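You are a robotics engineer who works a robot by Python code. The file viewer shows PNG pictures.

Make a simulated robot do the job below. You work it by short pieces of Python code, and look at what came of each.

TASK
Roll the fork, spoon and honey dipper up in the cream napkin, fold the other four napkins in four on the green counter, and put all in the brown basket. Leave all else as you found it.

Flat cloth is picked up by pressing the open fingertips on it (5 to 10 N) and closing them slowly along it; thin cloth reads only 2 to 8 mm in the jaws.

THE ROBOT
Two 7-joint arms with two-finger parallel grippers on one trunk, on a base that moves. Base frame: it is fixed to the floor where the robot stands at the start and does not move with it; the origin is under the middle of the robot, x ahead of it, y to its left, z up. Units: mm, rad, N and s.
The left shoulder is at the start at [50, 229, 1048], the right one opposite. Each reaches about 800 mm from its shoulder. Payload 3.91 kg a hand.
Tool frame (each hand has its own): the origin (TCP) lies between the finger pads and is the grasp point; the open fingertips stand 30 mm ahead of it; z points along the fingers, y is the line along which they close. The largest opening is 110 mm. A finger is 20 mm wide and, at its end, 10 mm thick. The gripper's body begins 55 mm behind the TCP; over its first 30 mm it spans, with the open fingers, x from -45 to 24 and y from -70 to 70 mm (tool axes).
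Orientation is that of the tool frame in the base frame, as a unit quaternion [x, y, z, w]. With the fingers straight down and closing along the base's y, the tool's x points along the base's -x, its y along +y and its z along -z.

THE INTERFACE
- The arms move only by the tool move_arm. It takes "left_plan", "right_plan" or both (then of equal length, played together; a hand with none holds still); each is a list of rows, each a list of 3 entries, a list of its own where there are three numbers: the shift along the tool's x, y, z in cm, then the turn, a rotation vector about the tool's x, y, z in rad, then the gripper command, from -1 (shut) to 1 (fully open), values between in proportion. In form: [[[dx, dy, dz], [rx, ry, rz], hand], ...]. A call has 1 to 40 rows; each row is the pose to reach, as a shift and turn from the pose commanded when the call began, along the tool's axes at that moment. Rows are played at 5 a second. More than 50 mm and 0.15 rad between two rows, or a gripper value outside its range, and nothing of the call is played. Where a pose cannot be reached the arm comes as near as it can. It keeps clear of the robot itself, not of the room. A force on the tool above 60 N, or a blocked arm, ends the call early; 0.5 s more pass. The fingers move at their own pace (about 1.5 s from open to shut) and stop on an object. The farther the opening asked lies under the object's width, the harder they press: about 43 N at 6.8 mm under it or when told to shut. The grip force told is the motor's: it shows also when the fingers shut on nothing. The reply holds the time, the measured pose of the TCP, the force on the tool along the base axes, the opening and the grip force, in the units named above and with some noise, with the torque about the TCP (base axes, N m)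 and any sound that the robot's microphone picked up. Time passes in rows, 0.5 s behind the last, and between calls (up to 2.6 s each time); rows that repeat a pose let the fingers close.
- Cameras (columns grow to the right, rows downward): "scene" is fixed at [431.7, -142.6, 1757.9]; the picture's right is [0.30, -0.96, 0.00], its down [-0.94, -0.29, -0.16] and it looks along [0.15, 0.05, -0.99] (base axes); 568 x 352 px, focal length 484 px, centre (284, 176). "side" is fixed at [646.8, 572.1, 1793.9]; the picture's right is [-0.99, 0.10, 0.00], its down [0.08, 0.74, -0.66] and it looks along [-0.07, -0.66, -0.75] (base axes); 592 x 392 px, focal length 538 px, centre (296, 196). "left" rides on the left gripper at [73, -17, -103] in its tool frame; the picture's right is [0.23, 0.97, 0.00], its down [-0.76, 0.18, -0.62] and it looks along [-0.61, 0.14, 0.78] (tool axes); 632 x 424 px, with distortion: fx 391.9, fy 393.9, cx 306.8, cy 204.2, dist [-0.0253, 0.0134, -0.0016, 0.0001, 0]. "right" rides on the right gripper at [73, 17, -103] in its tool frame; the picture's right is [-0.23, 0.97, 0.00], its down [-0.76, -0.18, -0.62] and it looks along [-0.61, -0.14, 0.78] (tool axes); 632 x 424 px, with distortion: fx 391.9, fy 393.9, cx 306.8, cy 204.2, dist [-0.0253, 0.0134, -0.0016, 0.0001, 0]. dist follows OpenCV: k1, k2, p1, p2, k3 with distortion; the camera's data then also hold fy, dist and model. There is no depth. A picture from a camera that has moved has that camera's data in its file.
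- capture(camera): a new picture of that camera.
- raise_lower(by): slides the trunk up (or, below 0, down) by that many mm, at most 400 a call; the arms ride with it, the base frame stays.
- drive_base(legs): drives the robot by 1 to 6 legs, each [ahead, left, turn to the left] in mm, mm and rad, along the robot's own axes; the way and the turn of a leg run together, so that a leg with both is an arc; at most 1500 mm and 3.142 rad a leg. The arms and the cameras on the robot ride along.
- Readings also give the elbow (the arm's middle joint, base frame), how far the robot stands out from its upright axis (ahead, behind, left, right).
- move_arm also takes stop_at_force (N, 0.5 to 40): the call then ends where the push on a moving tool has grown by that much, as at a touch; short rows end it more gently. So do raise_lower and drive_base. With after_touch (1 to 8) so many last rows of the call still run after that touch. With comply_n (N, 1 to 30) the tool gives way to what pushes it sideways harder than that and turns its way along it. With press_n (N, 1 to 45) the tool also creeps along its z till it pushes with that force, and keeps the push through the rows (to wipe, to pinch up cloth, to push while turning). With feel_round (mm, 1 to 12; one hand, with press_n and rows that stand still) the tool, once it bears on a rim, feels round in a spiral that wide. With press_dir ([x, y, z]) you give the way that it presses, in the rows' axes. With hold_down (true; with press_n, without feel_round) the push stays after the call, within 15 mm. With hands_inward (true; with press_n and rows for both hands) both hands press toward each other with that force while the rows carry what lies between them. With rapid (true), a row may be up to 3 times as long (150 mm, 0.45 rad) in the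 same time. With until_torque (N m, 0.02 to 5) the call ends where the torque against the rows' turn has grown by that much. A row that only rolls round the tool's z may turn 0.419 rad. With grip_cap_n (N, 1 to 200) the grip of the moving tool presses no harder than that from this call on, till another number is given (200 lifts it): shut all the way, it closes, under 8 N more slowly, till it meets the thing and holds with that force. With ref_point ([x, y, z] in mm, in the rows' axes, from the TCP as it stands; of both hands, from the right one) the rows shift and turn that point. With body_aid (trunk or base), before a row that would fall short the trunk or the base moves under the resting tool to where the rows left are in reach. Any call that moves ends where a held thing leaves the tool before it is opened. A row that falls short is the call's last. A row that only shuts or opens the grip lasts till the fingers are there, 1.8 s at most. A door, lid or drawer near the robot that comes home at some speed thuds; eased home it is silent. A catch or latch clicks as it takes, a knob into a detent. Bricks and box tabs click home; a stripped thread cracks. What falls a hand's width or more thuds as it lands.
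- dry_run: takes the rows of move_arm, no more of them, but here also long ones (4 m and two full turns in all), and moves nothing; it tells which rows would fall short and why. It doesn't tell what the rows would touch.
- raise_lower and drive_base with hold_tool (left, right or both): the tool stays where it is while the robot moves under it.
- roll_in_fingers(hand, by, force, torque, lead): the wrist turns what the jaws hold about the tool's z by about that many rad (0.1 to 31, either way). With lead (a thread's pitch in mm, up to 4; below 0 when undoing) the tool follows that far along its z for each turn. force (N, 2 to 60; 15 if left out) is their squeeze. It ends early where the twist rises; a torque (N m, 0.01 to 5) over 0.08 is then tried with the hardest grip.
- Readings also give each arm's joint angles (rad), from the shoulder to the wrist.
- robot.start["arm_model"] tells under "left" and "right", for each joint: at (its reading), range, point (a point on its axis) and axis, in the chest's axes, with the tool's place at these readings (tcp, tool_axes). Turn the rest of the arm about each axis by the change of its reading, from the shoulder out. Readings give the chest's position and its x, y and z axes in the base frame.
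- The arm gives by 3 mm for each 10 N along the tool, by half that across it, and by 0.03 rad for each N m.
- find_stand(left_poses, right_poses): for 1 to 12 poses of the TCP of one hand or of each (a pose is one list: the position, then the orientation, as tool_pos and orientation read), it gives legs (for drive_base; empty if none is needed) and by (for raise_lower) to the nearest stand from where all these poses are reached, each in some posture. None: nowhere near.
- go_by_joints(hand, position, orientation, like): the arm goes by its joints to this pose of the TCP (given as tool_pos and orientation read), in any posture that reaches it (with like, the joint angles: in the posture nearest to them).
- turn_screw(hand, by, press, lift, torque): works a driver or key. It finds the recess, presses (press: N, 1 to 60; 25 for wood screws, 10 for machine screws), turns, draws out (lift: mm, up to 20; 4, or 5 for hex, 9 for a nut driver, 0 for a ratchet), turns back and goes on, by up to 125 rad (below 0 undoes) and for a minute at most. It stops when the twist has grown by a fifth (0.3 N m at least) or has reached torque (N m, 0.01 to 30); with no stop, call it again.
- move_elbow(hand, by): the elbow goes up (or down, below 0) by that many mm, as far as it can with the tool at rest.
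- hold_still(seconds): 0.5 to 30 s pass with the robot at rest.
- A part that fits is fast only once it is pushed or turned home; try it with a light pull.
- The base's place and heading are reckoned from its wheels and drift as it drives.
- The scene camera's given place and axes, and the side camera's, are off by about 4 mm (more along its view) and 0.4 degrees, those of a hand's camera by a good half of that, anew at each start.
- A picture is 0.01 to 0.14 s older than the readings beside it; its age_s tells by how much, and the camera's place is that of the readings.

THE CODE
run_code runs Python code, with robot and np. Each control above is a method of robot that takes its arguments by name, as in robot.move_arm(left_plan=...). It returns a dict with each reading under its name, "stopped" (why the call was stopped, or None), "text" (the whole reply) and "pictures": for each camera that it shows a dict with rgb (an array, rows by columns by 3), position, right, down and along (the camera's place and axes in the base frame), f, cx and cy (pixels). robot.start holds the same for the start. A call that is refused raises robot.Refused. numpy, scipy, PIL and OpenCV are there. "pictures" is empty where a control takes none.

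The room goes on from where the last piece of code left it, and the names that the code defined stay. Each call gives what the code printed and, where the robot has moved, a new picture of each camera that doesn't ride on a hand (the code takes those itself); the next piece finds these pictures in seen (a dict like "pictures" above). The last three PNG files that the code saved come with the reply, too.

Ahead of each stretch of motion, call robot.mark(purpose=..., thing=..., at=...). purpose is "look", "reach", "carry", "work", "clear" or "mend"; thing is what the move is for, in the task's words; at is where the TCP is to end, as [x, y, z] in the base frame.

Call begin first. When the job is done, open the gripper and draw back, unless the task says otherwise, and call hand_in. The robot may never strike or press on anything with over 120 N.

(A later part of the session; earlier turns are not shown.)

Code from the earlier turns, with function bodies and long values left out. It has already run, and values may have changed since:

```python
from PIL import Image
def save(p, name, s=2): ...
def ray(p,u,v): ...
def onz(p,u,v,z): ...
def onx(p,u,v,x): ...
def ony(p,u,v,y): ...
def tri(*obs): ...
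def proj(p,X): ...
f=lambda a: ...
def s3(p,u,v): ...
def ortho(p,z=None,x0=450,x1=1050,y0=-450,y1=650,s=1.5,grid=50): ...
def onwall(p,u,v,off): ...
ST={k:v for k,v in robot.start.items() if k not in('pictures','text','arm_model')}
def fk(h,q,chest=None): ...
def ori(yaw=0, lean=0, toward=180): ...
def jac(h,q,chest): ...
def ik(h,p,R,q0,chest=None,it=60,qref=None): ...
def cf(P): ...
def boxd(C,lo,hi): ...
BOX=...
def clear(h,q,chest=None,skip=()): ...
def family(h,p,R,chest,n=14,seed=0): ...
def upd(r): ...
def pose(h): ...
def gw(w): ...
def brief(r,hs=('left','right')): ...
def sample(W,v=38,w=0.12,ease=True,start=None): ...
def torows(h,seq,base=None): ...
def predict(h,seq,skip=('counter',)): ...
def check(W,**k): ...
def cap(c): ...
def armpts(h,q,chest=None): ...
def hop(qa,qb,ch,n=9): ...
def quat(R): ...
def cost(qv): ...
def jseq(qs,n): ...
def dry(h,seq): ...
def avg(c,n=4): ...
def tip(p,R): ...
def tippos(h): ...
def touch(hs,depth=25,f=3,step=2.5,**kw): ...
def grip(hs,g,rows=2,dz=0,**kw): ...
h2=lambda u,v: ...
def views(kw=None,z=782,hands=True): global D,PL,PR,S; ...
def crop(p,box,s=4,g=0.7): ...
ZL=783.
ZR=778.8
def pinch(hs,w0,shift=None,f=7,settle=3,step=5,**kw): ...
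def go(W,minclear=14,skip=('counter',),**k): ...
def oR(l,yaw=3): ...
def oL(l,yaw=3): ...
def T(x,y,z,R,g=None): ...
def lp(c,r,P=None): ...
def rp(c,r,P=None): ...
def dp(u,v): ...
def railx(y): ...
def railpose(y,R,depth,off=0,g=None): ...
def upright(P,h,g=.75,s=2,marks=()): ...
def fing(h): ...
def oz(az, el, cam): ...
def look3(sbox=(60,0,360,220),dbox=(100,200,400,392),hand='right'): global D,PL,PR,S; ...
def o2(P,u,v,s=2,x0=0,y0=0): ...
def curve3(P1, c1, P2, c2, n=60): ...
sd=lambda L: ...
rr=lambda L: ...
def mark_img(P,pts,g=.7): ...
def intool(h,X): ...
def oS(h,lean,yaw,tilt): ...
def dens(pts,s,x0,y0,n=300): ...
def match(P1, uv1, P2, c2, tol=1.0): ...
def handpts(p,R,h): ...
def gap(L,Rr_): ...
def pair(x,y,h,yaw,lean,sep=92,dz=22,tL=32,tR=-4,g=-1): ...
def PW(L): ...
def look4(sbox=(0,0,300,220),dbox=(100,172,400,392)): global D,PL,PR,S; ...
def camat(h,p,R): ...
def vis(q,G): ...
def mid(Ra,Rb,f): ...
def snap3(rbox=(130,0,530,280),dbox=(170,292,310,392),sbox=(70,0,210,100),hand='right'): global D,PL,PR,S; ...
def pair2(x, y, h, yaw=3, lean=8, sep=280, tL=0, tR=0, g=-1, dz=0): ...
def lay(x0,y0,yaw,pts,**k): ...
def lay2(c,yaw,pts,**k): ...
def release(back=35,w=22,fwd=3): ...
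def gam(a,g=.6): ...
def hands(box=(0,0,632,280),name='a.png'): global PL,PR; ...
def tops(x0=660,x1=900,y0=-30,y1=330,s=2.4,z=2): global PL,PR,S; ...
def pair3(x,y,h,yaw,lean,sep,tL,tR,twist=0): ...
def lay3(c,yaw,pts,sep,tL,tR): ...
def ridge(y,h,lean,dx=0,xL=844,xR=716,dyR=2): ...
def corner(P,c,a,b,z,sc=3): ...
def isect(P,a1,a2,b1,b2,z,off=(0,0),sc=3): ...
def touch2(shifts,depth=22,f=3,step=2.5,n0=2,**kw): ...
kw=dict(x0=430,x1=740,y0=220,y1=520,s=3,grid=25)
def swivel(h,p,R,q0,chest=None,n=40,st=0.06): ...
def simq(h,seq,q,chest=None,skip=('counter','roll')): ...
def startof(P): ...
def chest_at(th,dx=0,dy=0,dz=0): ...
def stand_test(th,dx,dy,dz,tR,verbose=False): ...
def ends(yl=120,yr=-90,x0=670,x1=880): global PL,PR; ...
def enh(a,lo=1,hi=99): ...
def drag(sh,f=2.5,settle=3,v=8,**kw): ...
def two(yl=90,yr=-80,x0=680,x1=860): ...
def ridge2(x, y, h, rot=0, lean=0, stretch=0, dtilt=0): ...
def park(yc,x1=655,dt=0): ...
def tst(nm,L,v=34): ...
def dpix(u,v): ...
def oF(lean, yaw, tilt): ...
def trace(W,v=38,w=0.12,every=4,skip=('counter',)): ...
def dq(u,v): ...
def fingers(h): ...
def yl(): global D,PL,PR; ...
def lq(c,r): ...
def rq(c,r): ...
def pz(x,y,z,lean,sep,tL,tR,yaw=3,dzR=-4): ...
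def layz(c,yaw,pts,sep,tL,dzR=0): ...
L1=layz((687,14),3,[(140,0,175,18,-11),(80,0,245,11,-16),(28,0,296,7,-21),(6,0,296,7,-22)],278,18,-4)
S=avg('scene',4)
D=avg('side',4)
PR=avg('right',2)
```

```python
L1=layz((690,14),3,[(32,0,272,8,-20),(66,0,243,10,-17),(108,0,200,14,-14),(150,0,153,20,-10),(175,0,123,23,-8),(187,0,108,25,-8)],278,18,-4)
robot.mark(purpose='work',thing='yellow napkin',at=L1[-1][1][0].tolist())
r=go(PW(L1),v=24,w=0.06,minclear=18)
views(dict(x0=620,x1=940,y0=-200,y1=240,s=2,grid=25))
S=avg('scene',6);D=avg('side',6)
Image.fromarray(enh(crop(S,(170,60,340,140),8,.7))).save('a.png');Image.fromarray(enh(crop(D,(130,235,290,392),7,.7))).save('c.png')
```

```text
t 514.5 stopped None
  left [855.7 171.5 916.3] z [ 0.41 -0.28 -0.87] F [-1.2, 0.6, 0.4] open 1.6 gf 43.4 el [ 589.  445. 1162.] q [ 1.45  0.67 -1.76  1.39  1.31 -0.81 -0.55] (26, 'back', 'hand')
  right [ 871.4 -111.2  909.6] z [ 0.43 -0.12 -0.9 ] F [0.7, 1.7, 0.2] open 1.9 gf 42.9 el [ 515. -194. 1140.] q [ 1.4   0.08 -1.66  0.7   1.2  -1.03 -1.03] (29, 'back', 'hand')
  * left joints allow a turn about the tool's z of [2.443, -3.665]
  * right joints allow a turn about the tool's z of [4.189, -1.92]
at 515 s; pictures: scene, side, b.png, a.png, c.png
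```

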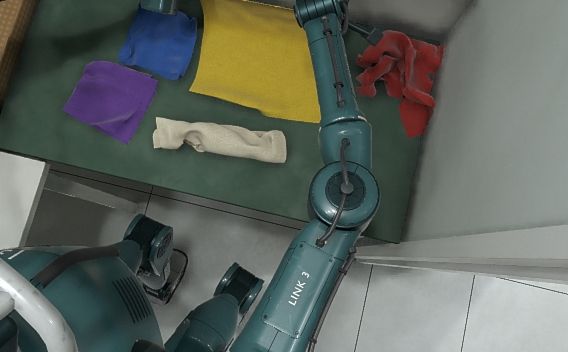

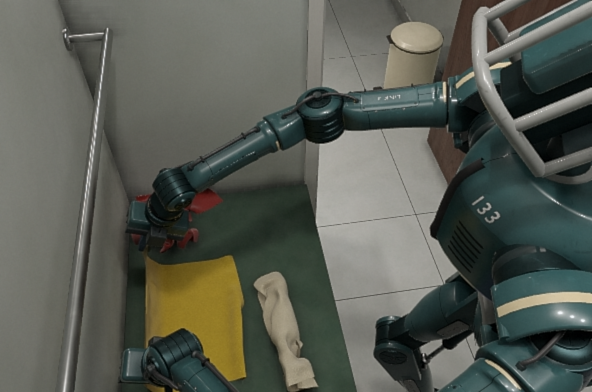

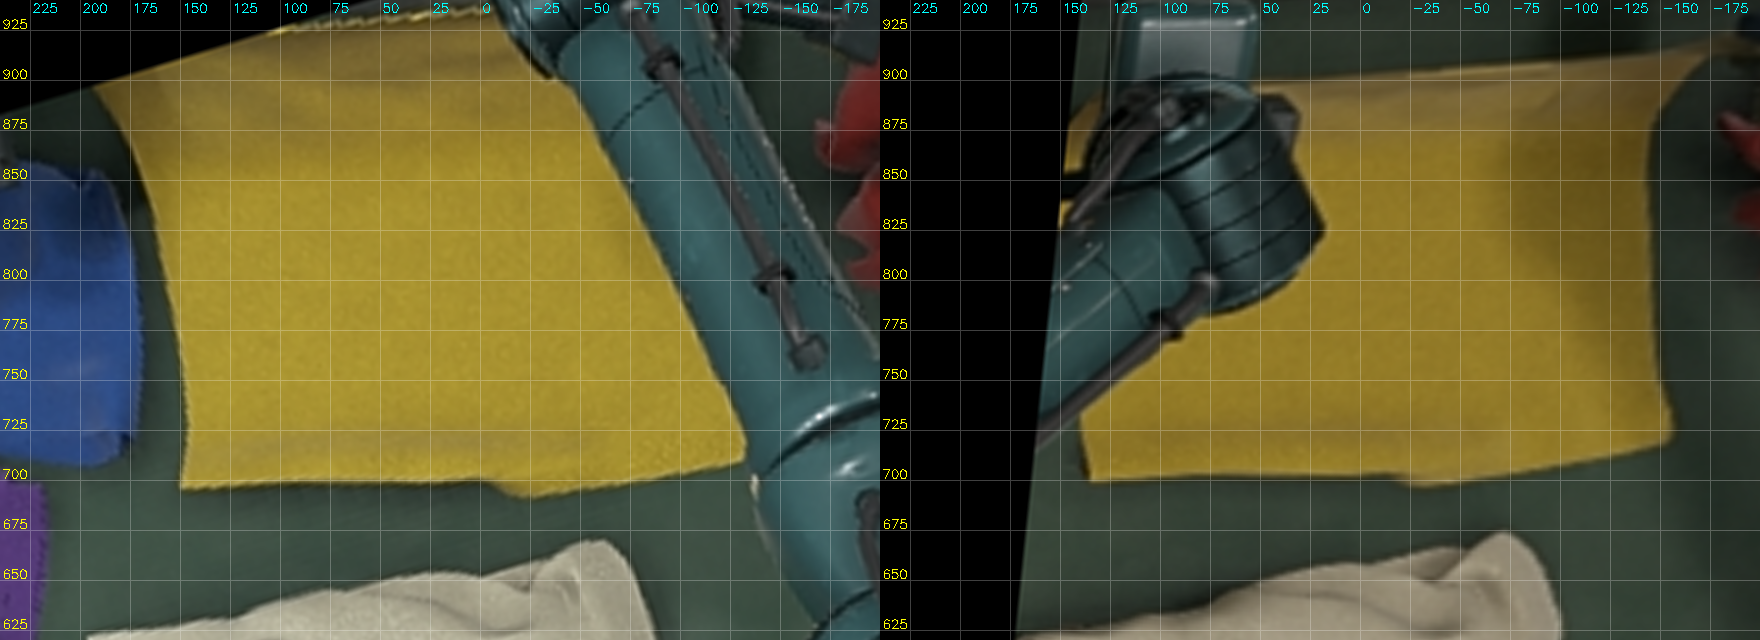

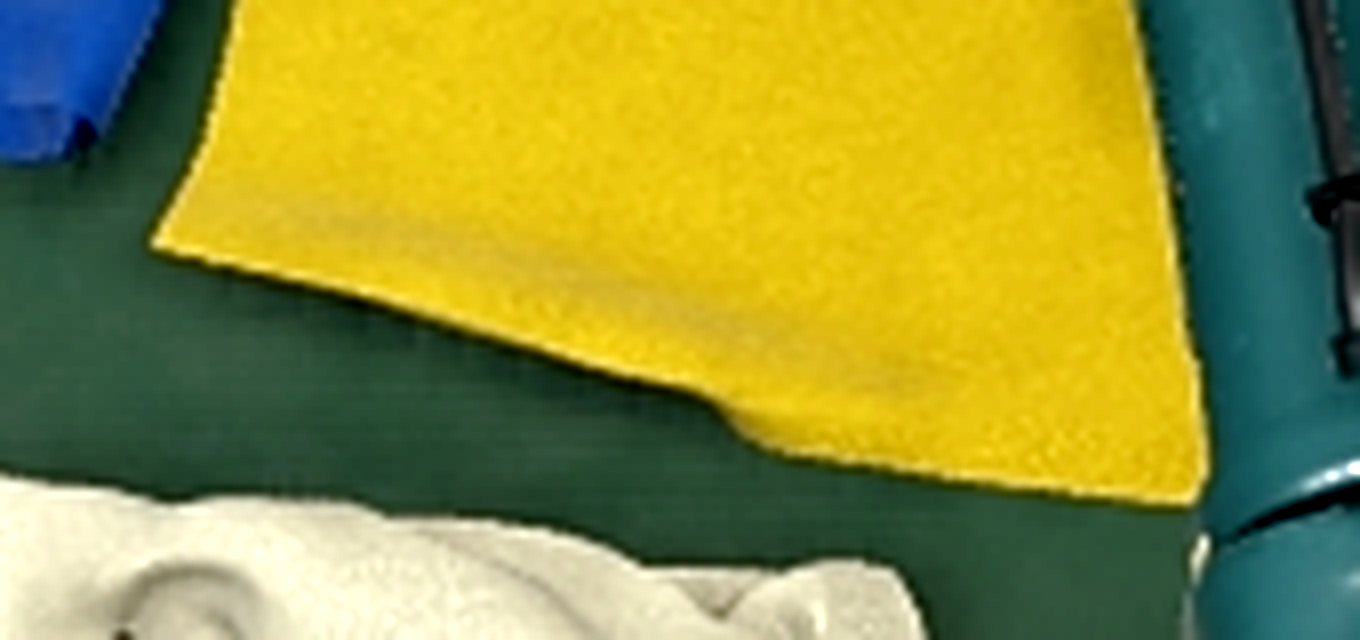

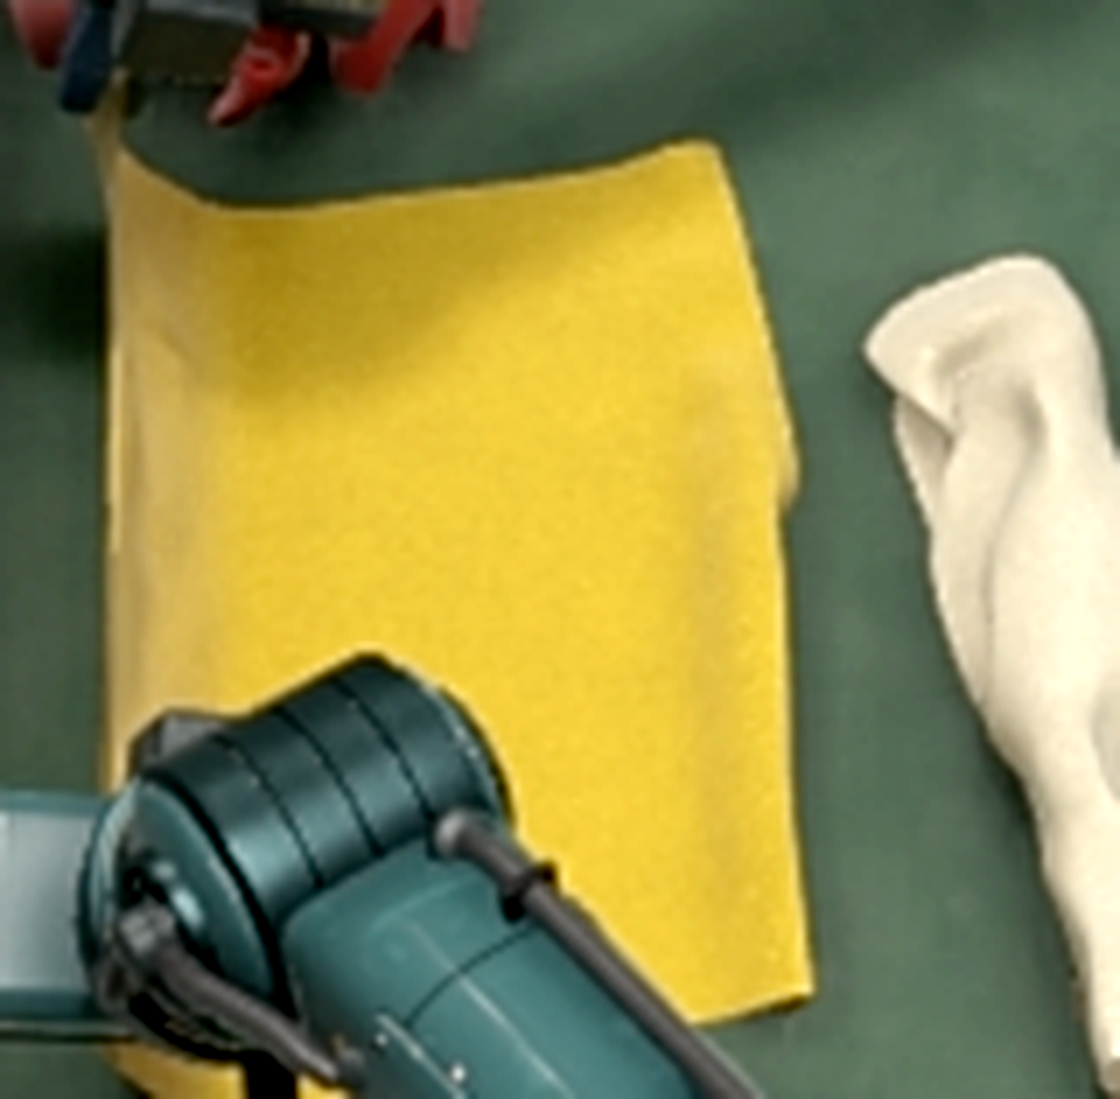

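```python
c=(698,-5.5)
L2=layz(c,6,[(172,8,104,24,-8)],278,18,-10)+layz(c,7.5,[(145,2,108,22,-8),(108,0,95,22,-7),(74,0,64,25,-6),(53,0,32,28,-5)],277,16,-6)+layz(c,7.5,[(46,0,14,28,-5)],276,14,0)
trace(PW(L2),v=20,w=0.06,every=4)
robot.mark(purpose='work',thing='yellow napkin',at=L2[-1][1][0].tolist())
r=go(PW(L2),v=20,w=0.06,minclear=10)
ends(120,-110,660,890)
S=avg('scene',3);D=avg('side',3);kw=dict(x0=620,x1=940,y0=-200,y1=240,s=2,grid=25)
Image.fromarray(np.concatenate([ortho(S,782,**kw),ortho(D,782,**kw)],1)).save('b.png');hands(name='c.png')
```

```text
left 3 0 [ 1.48  0.7  -1.79  1.63  1.15 -0.93 -0.2 ] [ 586.  454. 1168.] (85, 'back', 'hand')
    left 7 0 [ 1.38  0.72 -1.85  1.82  0.83 -0.95  0.1 ] [ 579.  460. 1144.] (72, 'roll', 'hand')
    left 11 0 [ 1.26  0.67 -1.89  1.83  0.59 -1.    0.27] [ 578.  447. 1112.] (20, 'roll', 'hand')
  worst (20, 'roll', 'hand', 11)
    right 3 0 [ 1.41  0.24 -1.67  0.97  1.21 -1.08 -1.02] [ 500. -241. 1143.] (59, 'part', 'upper')
    right 7 0 [ 1.34  0.45 -1.74  1.33  1.03 -0.99 -0.78] [ 467. -297. 1126.] (7, 'frame', 'upper')
    right 11 0 [ 1.25  0.51 -1.78  1.42  0.86 -0.89 -0.65] [ 449. -312. 1104.] (1, 'frame', 'upper')
  worst (0, 'frame', 'upper', 9)
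every row is in reach
gap 197.1
Traceback (most recent call last):
  File "code238", line 5, in <module>
    r=go(PW(L2),v=20,w=0.06,minclear=10)
  File "code57", line 7, in go
    if pr['clear'][0]<min(minclear,c0-1): raise RuntimeError('clearance %s %s'%(h,pr))
                                          ^^^^^^^^^^^^^^^^^^^^^^^^^^^^^^^^^^^^^^^^^^^^
RuntimeError: clearance right {'clear': (0, 'frame', 'upper', 9), 'ikerr': np.float64(0.0), 'lim': np.float64(0.48), 'q': [1.25, 0.51, -1.78, 1.42, 0.86, -0.89, -0.65], 'el': [449.0, -312.0, 1104.0]}
at 515 s; pictures: scene, side
```

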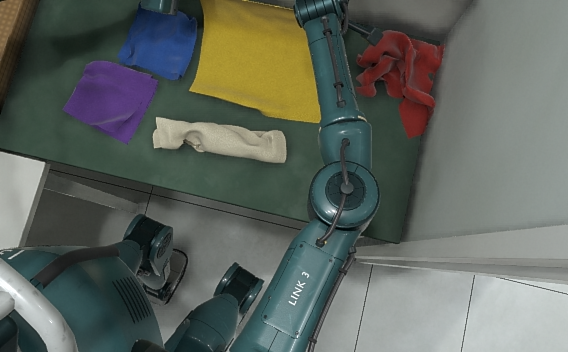

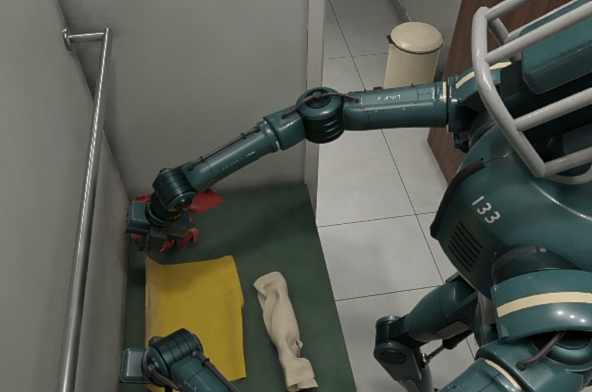

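```python
import inspect
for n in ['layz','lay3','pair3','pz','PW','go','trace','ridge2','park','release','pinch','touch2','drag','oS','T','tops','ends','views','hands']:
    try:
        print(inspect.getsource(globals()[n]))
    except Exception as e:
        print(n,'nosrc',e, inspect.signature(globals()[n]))
brief()
```

```text
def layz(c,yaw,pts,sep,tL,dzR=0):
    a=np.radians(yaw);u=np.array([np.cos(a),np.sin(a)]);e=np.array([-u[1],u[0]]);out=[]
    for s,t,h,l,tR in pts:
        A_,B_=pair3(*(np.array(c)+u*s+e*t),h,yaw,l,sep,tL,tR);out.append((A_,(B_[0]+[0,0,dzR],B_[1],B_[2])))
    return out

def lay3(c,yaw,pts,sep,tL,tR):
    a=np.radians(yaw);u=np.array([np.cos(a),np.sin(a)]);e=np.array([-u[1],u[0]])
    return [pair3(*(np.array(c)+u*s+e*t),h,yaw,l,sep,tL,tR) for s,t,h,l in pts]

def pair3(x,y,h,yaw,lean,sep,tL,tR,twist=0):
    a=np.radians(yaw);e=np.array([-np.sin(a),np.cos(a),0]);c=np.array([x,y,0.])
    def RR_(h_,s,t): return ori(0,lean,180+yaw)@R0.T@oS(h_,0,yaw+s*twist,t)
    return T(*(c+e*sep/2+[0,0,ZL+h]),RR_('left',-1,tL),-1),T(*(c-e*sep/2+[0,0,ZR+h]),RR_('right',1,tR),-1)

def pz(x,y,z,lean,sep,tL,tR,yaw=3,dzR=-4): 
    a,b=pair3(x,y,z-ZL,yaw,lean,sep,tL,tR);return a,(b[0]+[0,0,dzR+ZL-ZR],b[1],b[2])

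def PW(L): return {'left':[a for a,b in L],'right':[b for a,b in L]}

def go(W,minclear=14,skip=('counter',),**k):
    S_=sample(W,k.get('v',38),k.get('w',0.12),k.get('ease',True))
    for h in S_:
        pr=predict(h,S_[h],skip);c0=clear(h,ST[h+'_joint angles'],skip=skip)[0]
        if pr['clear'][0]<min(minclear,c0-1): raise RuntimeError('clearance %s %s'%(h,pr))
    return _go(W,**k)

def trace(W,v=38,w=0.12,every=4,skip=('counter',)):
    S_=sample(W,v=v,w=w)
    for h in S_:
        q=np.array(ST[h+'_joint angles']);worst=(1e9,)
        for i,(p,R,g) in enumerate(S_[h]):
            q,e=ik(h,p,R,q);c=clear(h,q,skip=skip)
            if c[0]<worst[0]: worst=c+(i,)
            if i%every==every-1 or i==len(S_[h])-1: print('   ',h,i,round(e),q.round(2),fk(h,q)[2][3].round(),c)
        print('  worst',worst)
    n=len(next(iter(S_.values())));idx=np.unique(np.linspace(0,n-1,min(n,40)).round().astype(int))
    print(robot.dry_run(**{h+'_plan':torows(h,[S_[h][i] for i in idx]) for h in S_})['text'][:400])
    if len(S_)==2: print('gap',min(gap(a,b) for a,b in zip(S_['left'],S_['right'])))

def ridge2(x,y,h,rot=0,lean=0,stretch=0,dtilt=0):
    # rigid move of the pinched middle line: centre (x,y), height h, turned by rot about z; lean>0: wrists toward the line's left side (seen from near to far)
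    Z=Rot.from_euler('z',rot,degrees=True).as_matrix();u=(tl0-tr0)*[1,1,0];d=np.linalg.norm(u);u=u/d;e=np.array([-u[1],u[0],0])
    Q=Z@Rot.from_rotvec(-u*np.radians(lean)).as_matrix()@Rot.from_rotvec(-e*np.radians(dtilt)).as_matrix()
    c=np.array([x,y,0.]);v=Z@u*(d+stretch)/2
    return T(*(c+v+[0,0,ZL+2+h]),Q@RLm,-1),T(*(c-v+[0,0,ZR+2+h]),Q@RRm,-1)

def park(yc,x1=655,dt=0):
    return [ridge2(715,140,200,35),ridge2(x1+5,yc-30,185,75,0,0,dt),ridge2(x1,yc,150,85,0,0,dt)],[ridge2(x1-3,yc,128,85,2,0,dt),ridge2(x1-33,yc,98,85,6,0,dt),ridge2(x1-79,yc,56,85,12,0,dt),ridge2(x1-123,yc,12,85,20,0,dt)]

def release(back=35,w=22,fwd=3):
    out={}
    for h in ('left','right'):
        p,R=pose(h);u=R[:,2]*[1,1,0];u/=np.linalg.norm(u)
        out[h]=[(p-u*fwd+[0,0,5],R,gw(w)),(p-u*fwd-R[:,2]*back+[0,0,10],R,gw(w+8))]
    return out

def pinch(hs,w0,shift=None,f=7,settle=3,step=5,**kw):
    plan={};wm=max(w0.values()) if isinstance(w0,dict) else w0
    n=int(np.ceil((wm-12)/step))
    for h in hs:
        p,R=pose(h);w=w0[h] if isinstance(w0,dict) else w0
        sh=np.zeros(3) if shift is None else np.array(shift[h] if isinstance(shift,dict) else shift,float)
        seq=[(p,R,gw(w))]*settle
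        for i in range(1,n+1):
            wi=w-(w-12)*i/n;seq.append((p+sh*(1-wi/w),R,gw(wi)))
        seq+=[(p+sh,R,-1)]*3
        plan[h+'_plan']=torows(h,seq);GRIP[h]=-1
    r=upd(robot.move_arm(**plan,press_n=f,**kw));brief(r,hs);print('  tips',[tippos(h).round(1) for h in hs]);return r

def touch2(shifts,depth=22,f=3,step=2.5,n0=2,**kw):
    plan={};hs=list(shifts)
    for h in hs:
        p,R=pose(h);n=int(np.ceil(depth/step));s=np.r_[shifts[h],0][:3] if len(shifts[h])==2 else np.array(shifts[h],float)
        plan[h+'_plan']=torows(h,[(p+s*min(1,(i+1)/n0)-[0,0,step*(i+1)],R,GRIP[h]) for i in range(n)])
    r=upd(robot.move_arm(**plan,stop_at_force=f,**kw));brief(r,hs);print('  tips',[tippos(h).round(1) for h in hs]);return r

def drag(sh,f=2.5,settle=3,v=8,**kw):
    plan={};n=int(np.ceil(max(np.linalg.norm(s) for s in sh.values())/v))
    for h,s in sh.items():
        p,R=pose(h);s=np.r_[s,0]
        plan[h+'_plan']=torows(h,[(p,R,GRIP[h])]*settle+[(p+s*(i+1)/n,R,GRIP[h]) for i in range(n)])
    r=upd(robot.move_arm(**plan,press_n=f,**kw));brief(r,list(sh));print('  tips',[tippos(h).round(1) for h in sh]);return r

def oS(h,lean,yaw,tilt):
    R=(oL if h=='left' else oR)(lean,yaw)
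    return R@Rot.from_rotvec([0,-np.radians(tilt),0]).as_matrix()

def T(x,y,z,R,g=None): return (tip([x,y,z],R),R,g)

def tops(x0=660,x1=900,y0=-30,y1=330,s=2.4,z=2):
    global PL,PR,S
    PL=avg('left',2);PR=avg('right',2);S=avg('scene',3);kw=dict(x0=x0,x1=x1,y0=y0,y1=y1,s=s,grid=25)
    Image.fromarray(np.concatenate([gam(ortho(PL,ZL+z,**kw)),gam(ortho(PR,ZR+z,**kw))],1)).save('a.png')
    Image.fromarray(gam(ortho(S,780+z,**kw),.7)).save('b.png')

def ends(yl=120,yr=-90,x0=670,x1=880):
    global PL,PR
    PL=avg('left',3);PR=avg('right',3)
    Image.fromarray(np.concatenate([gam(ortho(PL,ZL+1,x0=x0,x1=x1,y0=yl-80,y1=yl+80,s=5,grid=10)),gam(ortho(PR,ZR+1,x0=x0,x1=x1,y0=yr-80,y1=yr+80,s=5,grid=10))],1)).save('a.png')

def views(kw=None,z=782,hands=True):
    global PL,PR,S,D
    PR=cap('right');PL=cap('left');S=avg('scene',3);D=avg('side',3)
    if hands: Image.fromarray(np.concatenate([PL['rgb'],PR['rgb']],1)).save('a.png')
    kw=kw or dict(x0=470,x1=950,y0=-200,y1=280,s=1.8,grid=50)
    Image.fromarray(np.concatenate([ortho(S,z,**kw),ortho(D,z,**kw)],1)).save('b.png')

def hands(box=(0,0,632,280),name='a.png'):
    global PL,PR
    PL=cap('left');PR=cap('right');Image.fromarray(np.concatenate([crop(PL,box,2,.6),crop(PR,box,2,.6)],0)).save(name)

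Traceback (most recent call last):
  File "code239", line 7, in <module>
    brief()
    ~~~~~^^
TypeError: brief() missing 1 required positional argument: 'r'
at 515 s; pictures: none, as the robot has not moved
```

```python
for h in ('left','right'): print(h,tippos(h).round(1),ST[h+'_joint angles'])
views(dict(x0=470,x1=960,y0=-360,y1=400,s=1.3,grid=50))
c=(698,-5.5)
for nm,L in {'A':layz(c,6,[(172,8,104,20,-11)],278,18,-10)+layz(c,7.5,[(145,2,108,14,-14),(108,0,95,10,-15),(74,0,64,10,-14),(53,0,32,12,-12)],277,16,-6)+layz(c,7.5,[(46,0,14,14,-10)],276,14,0),
 'B':layz(c,6,[(172,8,104,22,-11)],278,18,-10)+layz(c,7.5,[(145,2,108,20,-15),(108,0,95,18,-16),(74,0,64,18,-16),(53,0,32,20,-15)],277,16,-6)+layz(c,7.5,[(46,0,14,20,-14)],276,14,0)}.items():
    print(nm);trace(PW(L),v=22,every=3)
```

```text
left [868.  163.  890.3] [1.454, 0.672, -1.756, 1.389, 1.306, -0.813, -0.552]
right [ 884.2 -114.8  882.7] [1.398, 0.08, -1.663, 0.7, 1.201, -1.035, -1.035]
A
    left 2 0 [ 1.48  0.66 -1.75  1.45  1.41 -0.98 -0.42] [ 591.  441. 1168.] (59, 'back', 'hand')
    left 5 0 [ 1.44  0.69 -1.78  1.6   1.36 -0.97 -0.29] [ 586.  451. 1159.] (105, 'back', 'hand')
    left 8 0 [ 1.36  0.69 -1.84  1.7   1.15 -0.89 -0.1 ] [ 582.  453. 1138.] (64, 'roll', 'hand')
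    left 10 0 [ 1.33  0.66 -1.87  1.71  1.04 -0.9  -0.  ] [ 583.  444. 1128.] (42, 'roll', 'hand')
  worst (30, 'back', 'hand', 0)
    right 2 0 [ 1.41 -0.01 -1.68  0.56  1.26 -1.22 -1.21] [ 520. -166. 1144.] (38, 'back', 'hand')
    right 5 0 [ 1.4   0.18 -1.72  0.93  1.22 -1.29 -1.02] [ 506. -222. 1138.] (78, 'part', 'upper')
    right 8 0 [ 1.32  0.3  -1.76  1.14  1.15 -1.19 -0.89] [ 487. -258. 1117.] (44, 'frame', 'upper')
    right 10 0 [ 1.3   0.35 -1.76  1.2   1.11 -1.12 -0.86] [ 478. -271. 1111.] (31, 'frame', 'upper')
  worst (25, 'back', 'hand', 0)
every row is in reach
gap 176.9
B
    left 2 0 [ 1.48  0.69 -1.78  1.56  1.24 -0.93 -0.29] [ 588.  449. 1169.] (71, 'back', 'hand')
    left 5 0 [ 1.44  0.71 -1.81  1.71  1.13 -0.94 -0.11] [ 583.  458. 1158.] (101, 'roll', 'hand')
    left 8 0 [ 1.34  0.71 -1.86  1.79  0.89 -0.91  0.08] [ 579.  456. 1133.] (52, 'roll', 'hand')
    left 10 0 [ 1.31  0.67 -1.88  1.77  0.84 -0.93  0.13] [ 581.  446. 1122.] (33, 'roll', 'hand')
  worst (33, 'roll', 'hand', 10)
    right 2 0 [ 1.42  0.11 -1.72  0.81  1.17 -1.16 -1.01] [ 513. -202. 1146.] (50, 'back', 'hand')
    right 5 0 [ 1.41  0.26 -1.78  1.13  1.1  -1.2  -0.82] [ 498. -247. 1142.] (54, 'frame', 'upper')
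    right 8 0 [ 1.34  0.35 -1.83  1.28  0.98 -1.12 -0.67] [ 481. -271. 1121.] (31, 'frame', 'upper')
    right 10 0 [ 1.31  0.37 -1.84  1.3   0.96 -1.09 -0.66] [ 477. -276. 1115.] (24, 'roll', 'hand')
  worst (24, 'roll', 'hand', 10)
every row is in reach
gap 173.5
at 515 s; pictures: scene, side, a.png, b.png
```

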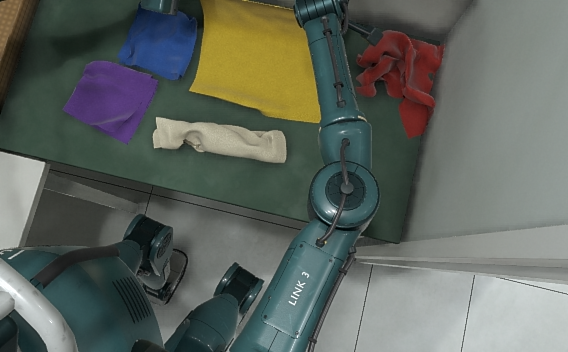

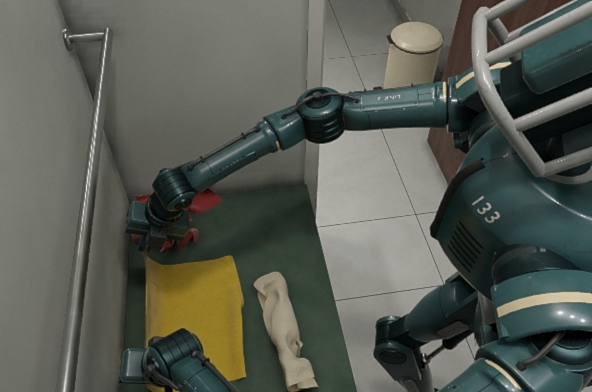

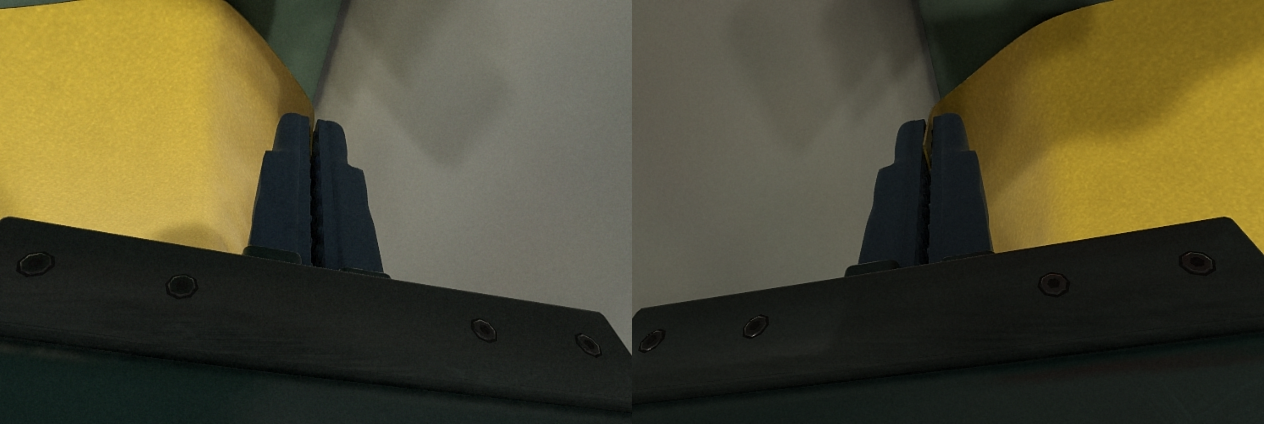

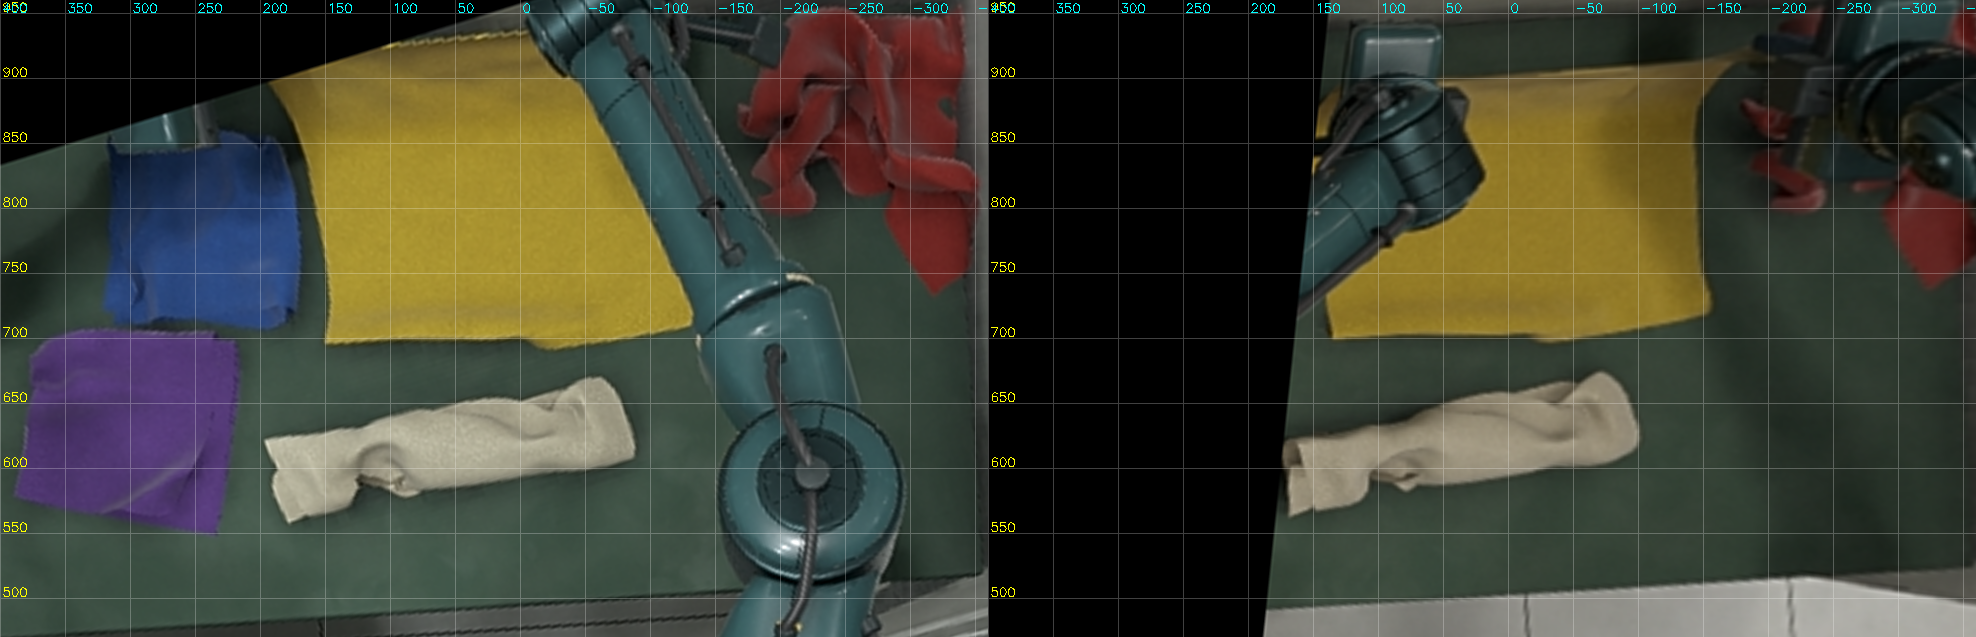

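```python
robot.mark(purpose='work',thing='yellow napkin',at=[744,0,795])
L=layz(c,6,[(172,8,104,22,-11)],278,18,-10)+layz(c,7.5,[(145,2,108,20,-15),(108,0,95,19,-16),(74,0,64,20,-16),(53,0,32,22,-15)],277,16,-6)+layz(c,7.5,[(46,0,14,23,-14)],276,14,0)
r=go(PW(L),v=20,minclear=15)
views(dict(x0=620,x1=940,y0=-200,y1=200,s=2.2,grid=25))
```

```text
t 517.1 stopped None
  left [714.  142.7 823.1] z [ 0.41 -0.19 -0.89] F [-1.1, 0.5, 0.7] open 1.6 gf 42.6 el [ 578.  448. 1115.] q [ 1.27  0.67 -1.86  1.79  0.73 -0.96  0.18] (27, 'roll', 'hand')
  right [ 749.7 -130.5  819.5] z [ 0.41 -0.19 -0.89] F [0.9, 1.1, 0.1] open 1.9 gf 42.8 el [ 473. -282. 1114.] q [ 1.31  0.39 -1.85  1.35  0.89 -1.06 -0.59] (20, 'roll', 'hand')
  * left joints allow a turn about the tool's z of [3.665, -4.014]
  * right joints allow a turn about the tool's z of [4.712, -2.618]
at 517 s; pictures: scene, side, a.png, b.png
```

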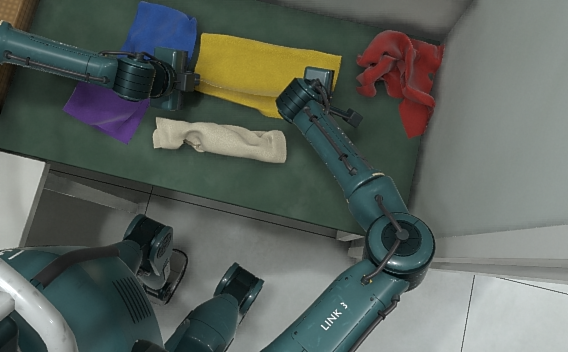

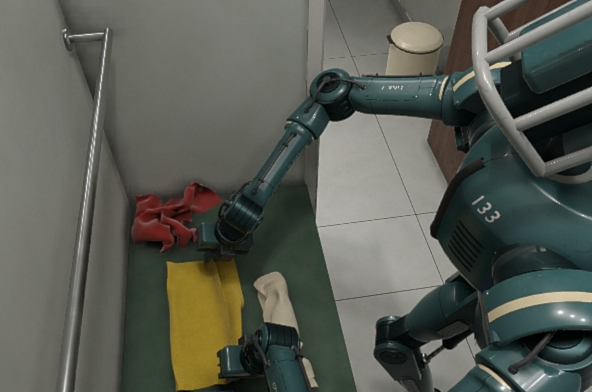

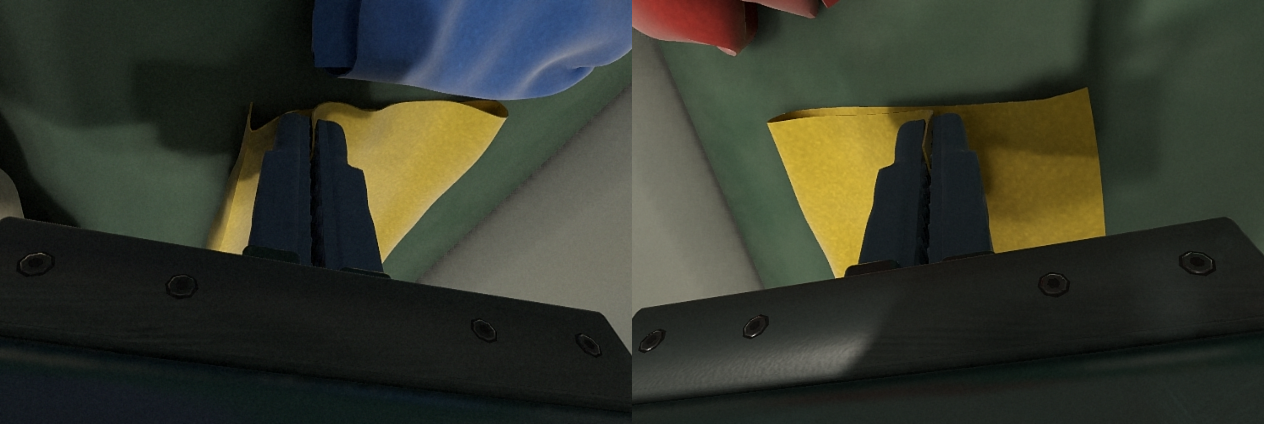

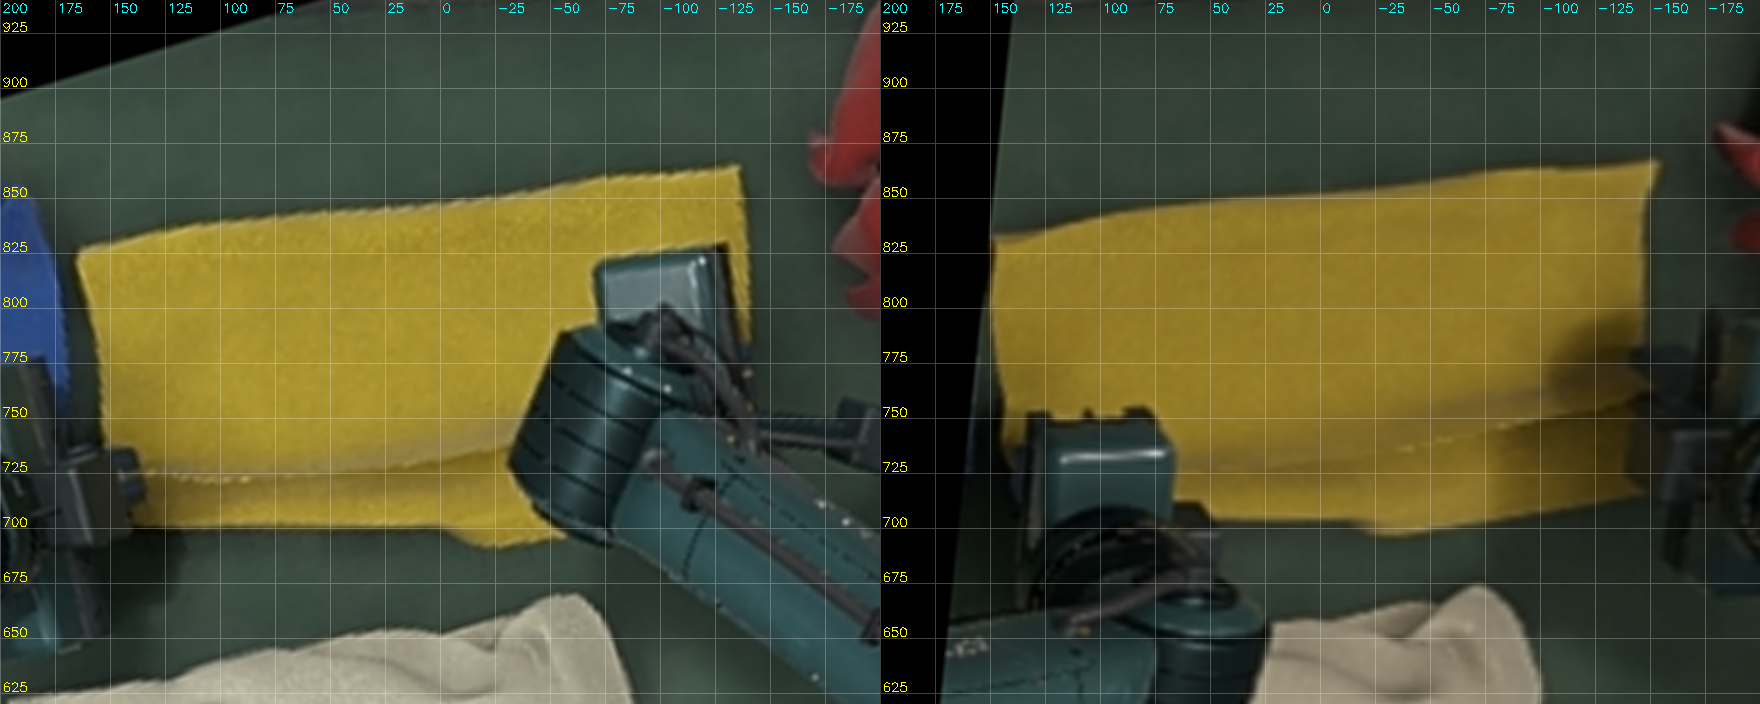

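```python
PL=avg('left',3);PR=avg('right',3)
Image.fromarray(np.concatenate([crop(PL,(180,70,540,270),4,.6),crop(PR,(120,70,480,270),4,.6)],0)).save('a.png')
print([tippos(h).round(1) for h in ('left','right')])
for P,uv,z in ((PL,(252,128),ZL),(PL,(251,101),ZL+15),(PL,(507,112),ZL+5),(PR,(136,122),ZR+5),(PR,(455,88),ZR)): print(onz(P,*uv,z).round())
```

```text
[array([726.4, 136.9, 796.4]), array([ 761.9, -136.2,  792.7])]
[708. 131. 783.]
[698. 156. 798.]
[839. 150. 788.]
[ 864. -140.  784.]
[ 711. -154.  779.]
at 517 s; pictures: a.png
```

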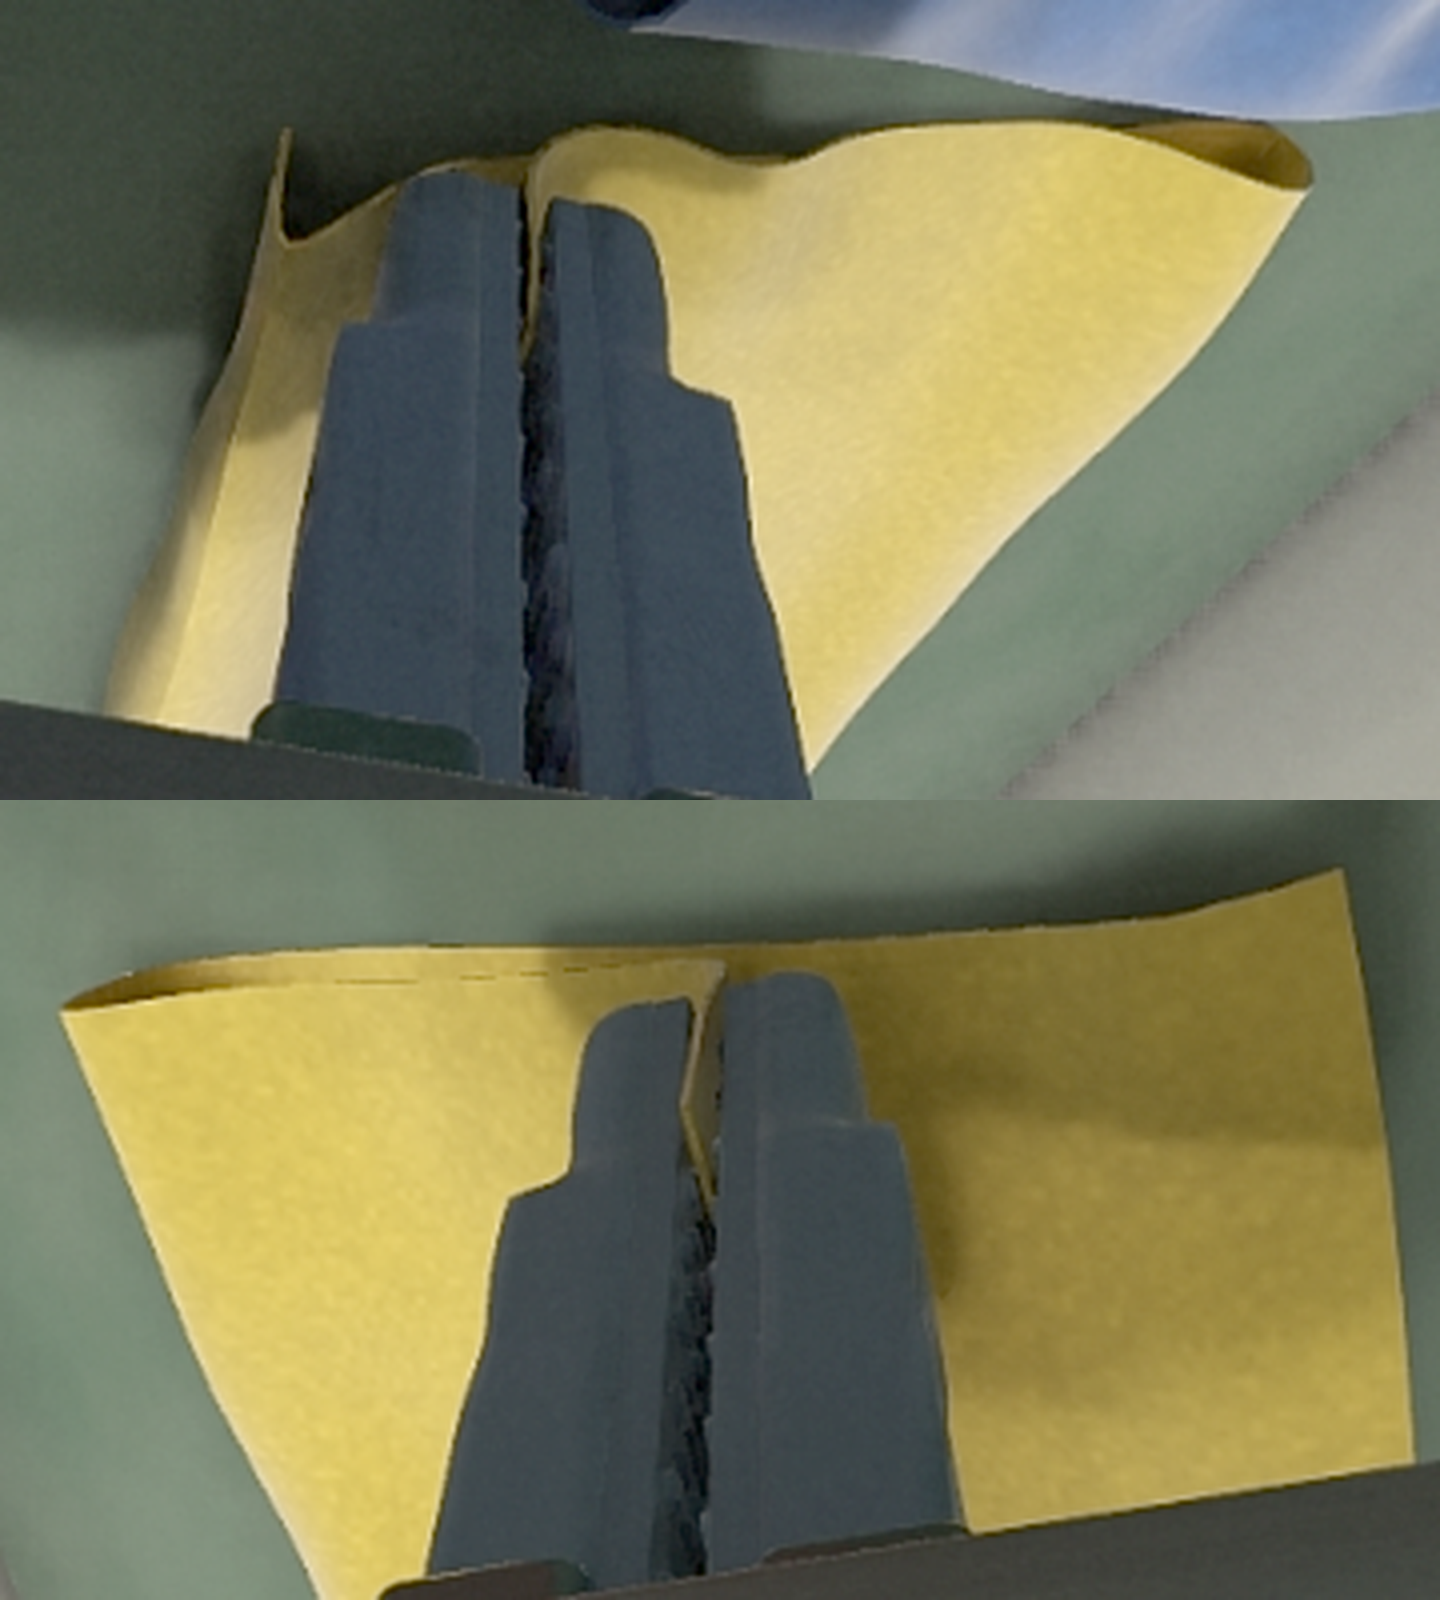

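```python
L0=layz(c,7.5,[(41,0,14,23,-14)],276,14,0)[0]
W={}
RLp=oS('left',0,-84,-12);RRp=oS('right',0,-84,16)
for h,(p,R,g),tgt in (('left',L0[0],T(836,8,ZL+48,RLp,gw(48))),('right',L0[1],T(709,-5,ZR+48,RRp,gw(48)))):
    u=np.array([np.cos(np.radians(7.5)),np.sin(np.radians(7.5)),0])
    W[h]=[(p,R,-1),(p-u*2+[0,0,4],R,gw(22)),(p-u*8-R[:,2]*22+[0,0,16],R,gw(30))]
Rl=mid(W['left'][-1],T(836,8,ZL+48,RLp,gw(48)))[1] if False else None
print(BOX)
```

```text
{'part': ([490, -520, 0], [1200, -384, 2500]), 'frame': ([462, -530, 0], [520, -384, 2500]), 'back': ([935, -600, 0], [1200, 1500, 2500]), 'counter': ([498, -384, 750], [935, 1200, 783]), 'white': ([-400, 345, 0], [490, 1200, 790]), 'rail': ([852, -340, 1275], [935, 420, 1300]), 'basket': ([540, 480, 780], [930, 800, 880]), 'roll': ([595, -125, 780], [700, 160, 812])}
at 517 s; pictures: none, as the robot has not moved
```

```python
Wr={h:list(W[h]) for h in W}
Wr['left']+=[T(765,105,ZL+70,mid(L0[0][1],RLp,.45),gw(40)),T(836,8,ZL+50,RLp,gw(48))]
Wr['right']+=[T(722,-105,ZR+80,mid(L0[1][1],RRp,.5),gw(40)),T(709,-5,ZR+50,RRp,gw(48))]
trace(Wr,v=[15,12,22,38,38],every=4)
```

```text
left 3 0 [ 1.35  0.72 -1.85  1.94  0.78 -1.05  0.16] [ 577.  461. 1136.] (67, 'roll', 'hand')
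    left 7 0 [ 1.48  0.62 -1.91  1.76  1.07 -0.99 -0.4 ] [ 595.  431. 1166.] (92, 'roll', 'hand')
    left 11 0 [ 1.52  0.43 -1.93  1.46  1.33 -1.01 -1.02] [ 612.  374. 1174.] (98, 'back', 'hand')
    left 15 0 [ 1.47  0.14 -1.91  1.    1.49 -1.09 -1.67] [ 613.  284. 1159.] (50, 'back', 'hand')
    left 18 0 [ 1.4  -0.11 -1.9   0.55  1.55 -1.15 -2.1 ] [ 590.  209. 1136.] (32, 'back', 'hand')
  worst (29, 'roll', 'hand', 0)
    right 3 0 [ 1.37  0.47 -1.83  1.54  0.91 -1.17 -0.5 ] [ 465. -303. 1135.] (2, 'frame', 'upper')
    right 7 0 [ 1.36  0.48 -1.7   1.57  0.99 -1.28 -0.13] [ 463. -306. 1132.] (0, 'frame', 'upper')
    right 11 0 [ 1.3   0.46 -1.6   1.56  1.03 -1.32  0.27] [ 463. -299. 1118.] (6, 'frame', 'upper')
    right 15 0 [ 1.21  0.37 -1.53  1.53  1.   -1.33  0.7 ] [ 470. -274. 1092.] (29, 'frame', 'upper')
    right 18 0 [ 1.15  0.3  -1.5   1.5   0.95 -1.31  0.94] [ 473. -253. 1074.] (49, 'frame', 'upper')
  worst (0, 'frame', 'upper', 5)
every row is in reach
gap 36.5
at 517 s; pictures: scene, side
```

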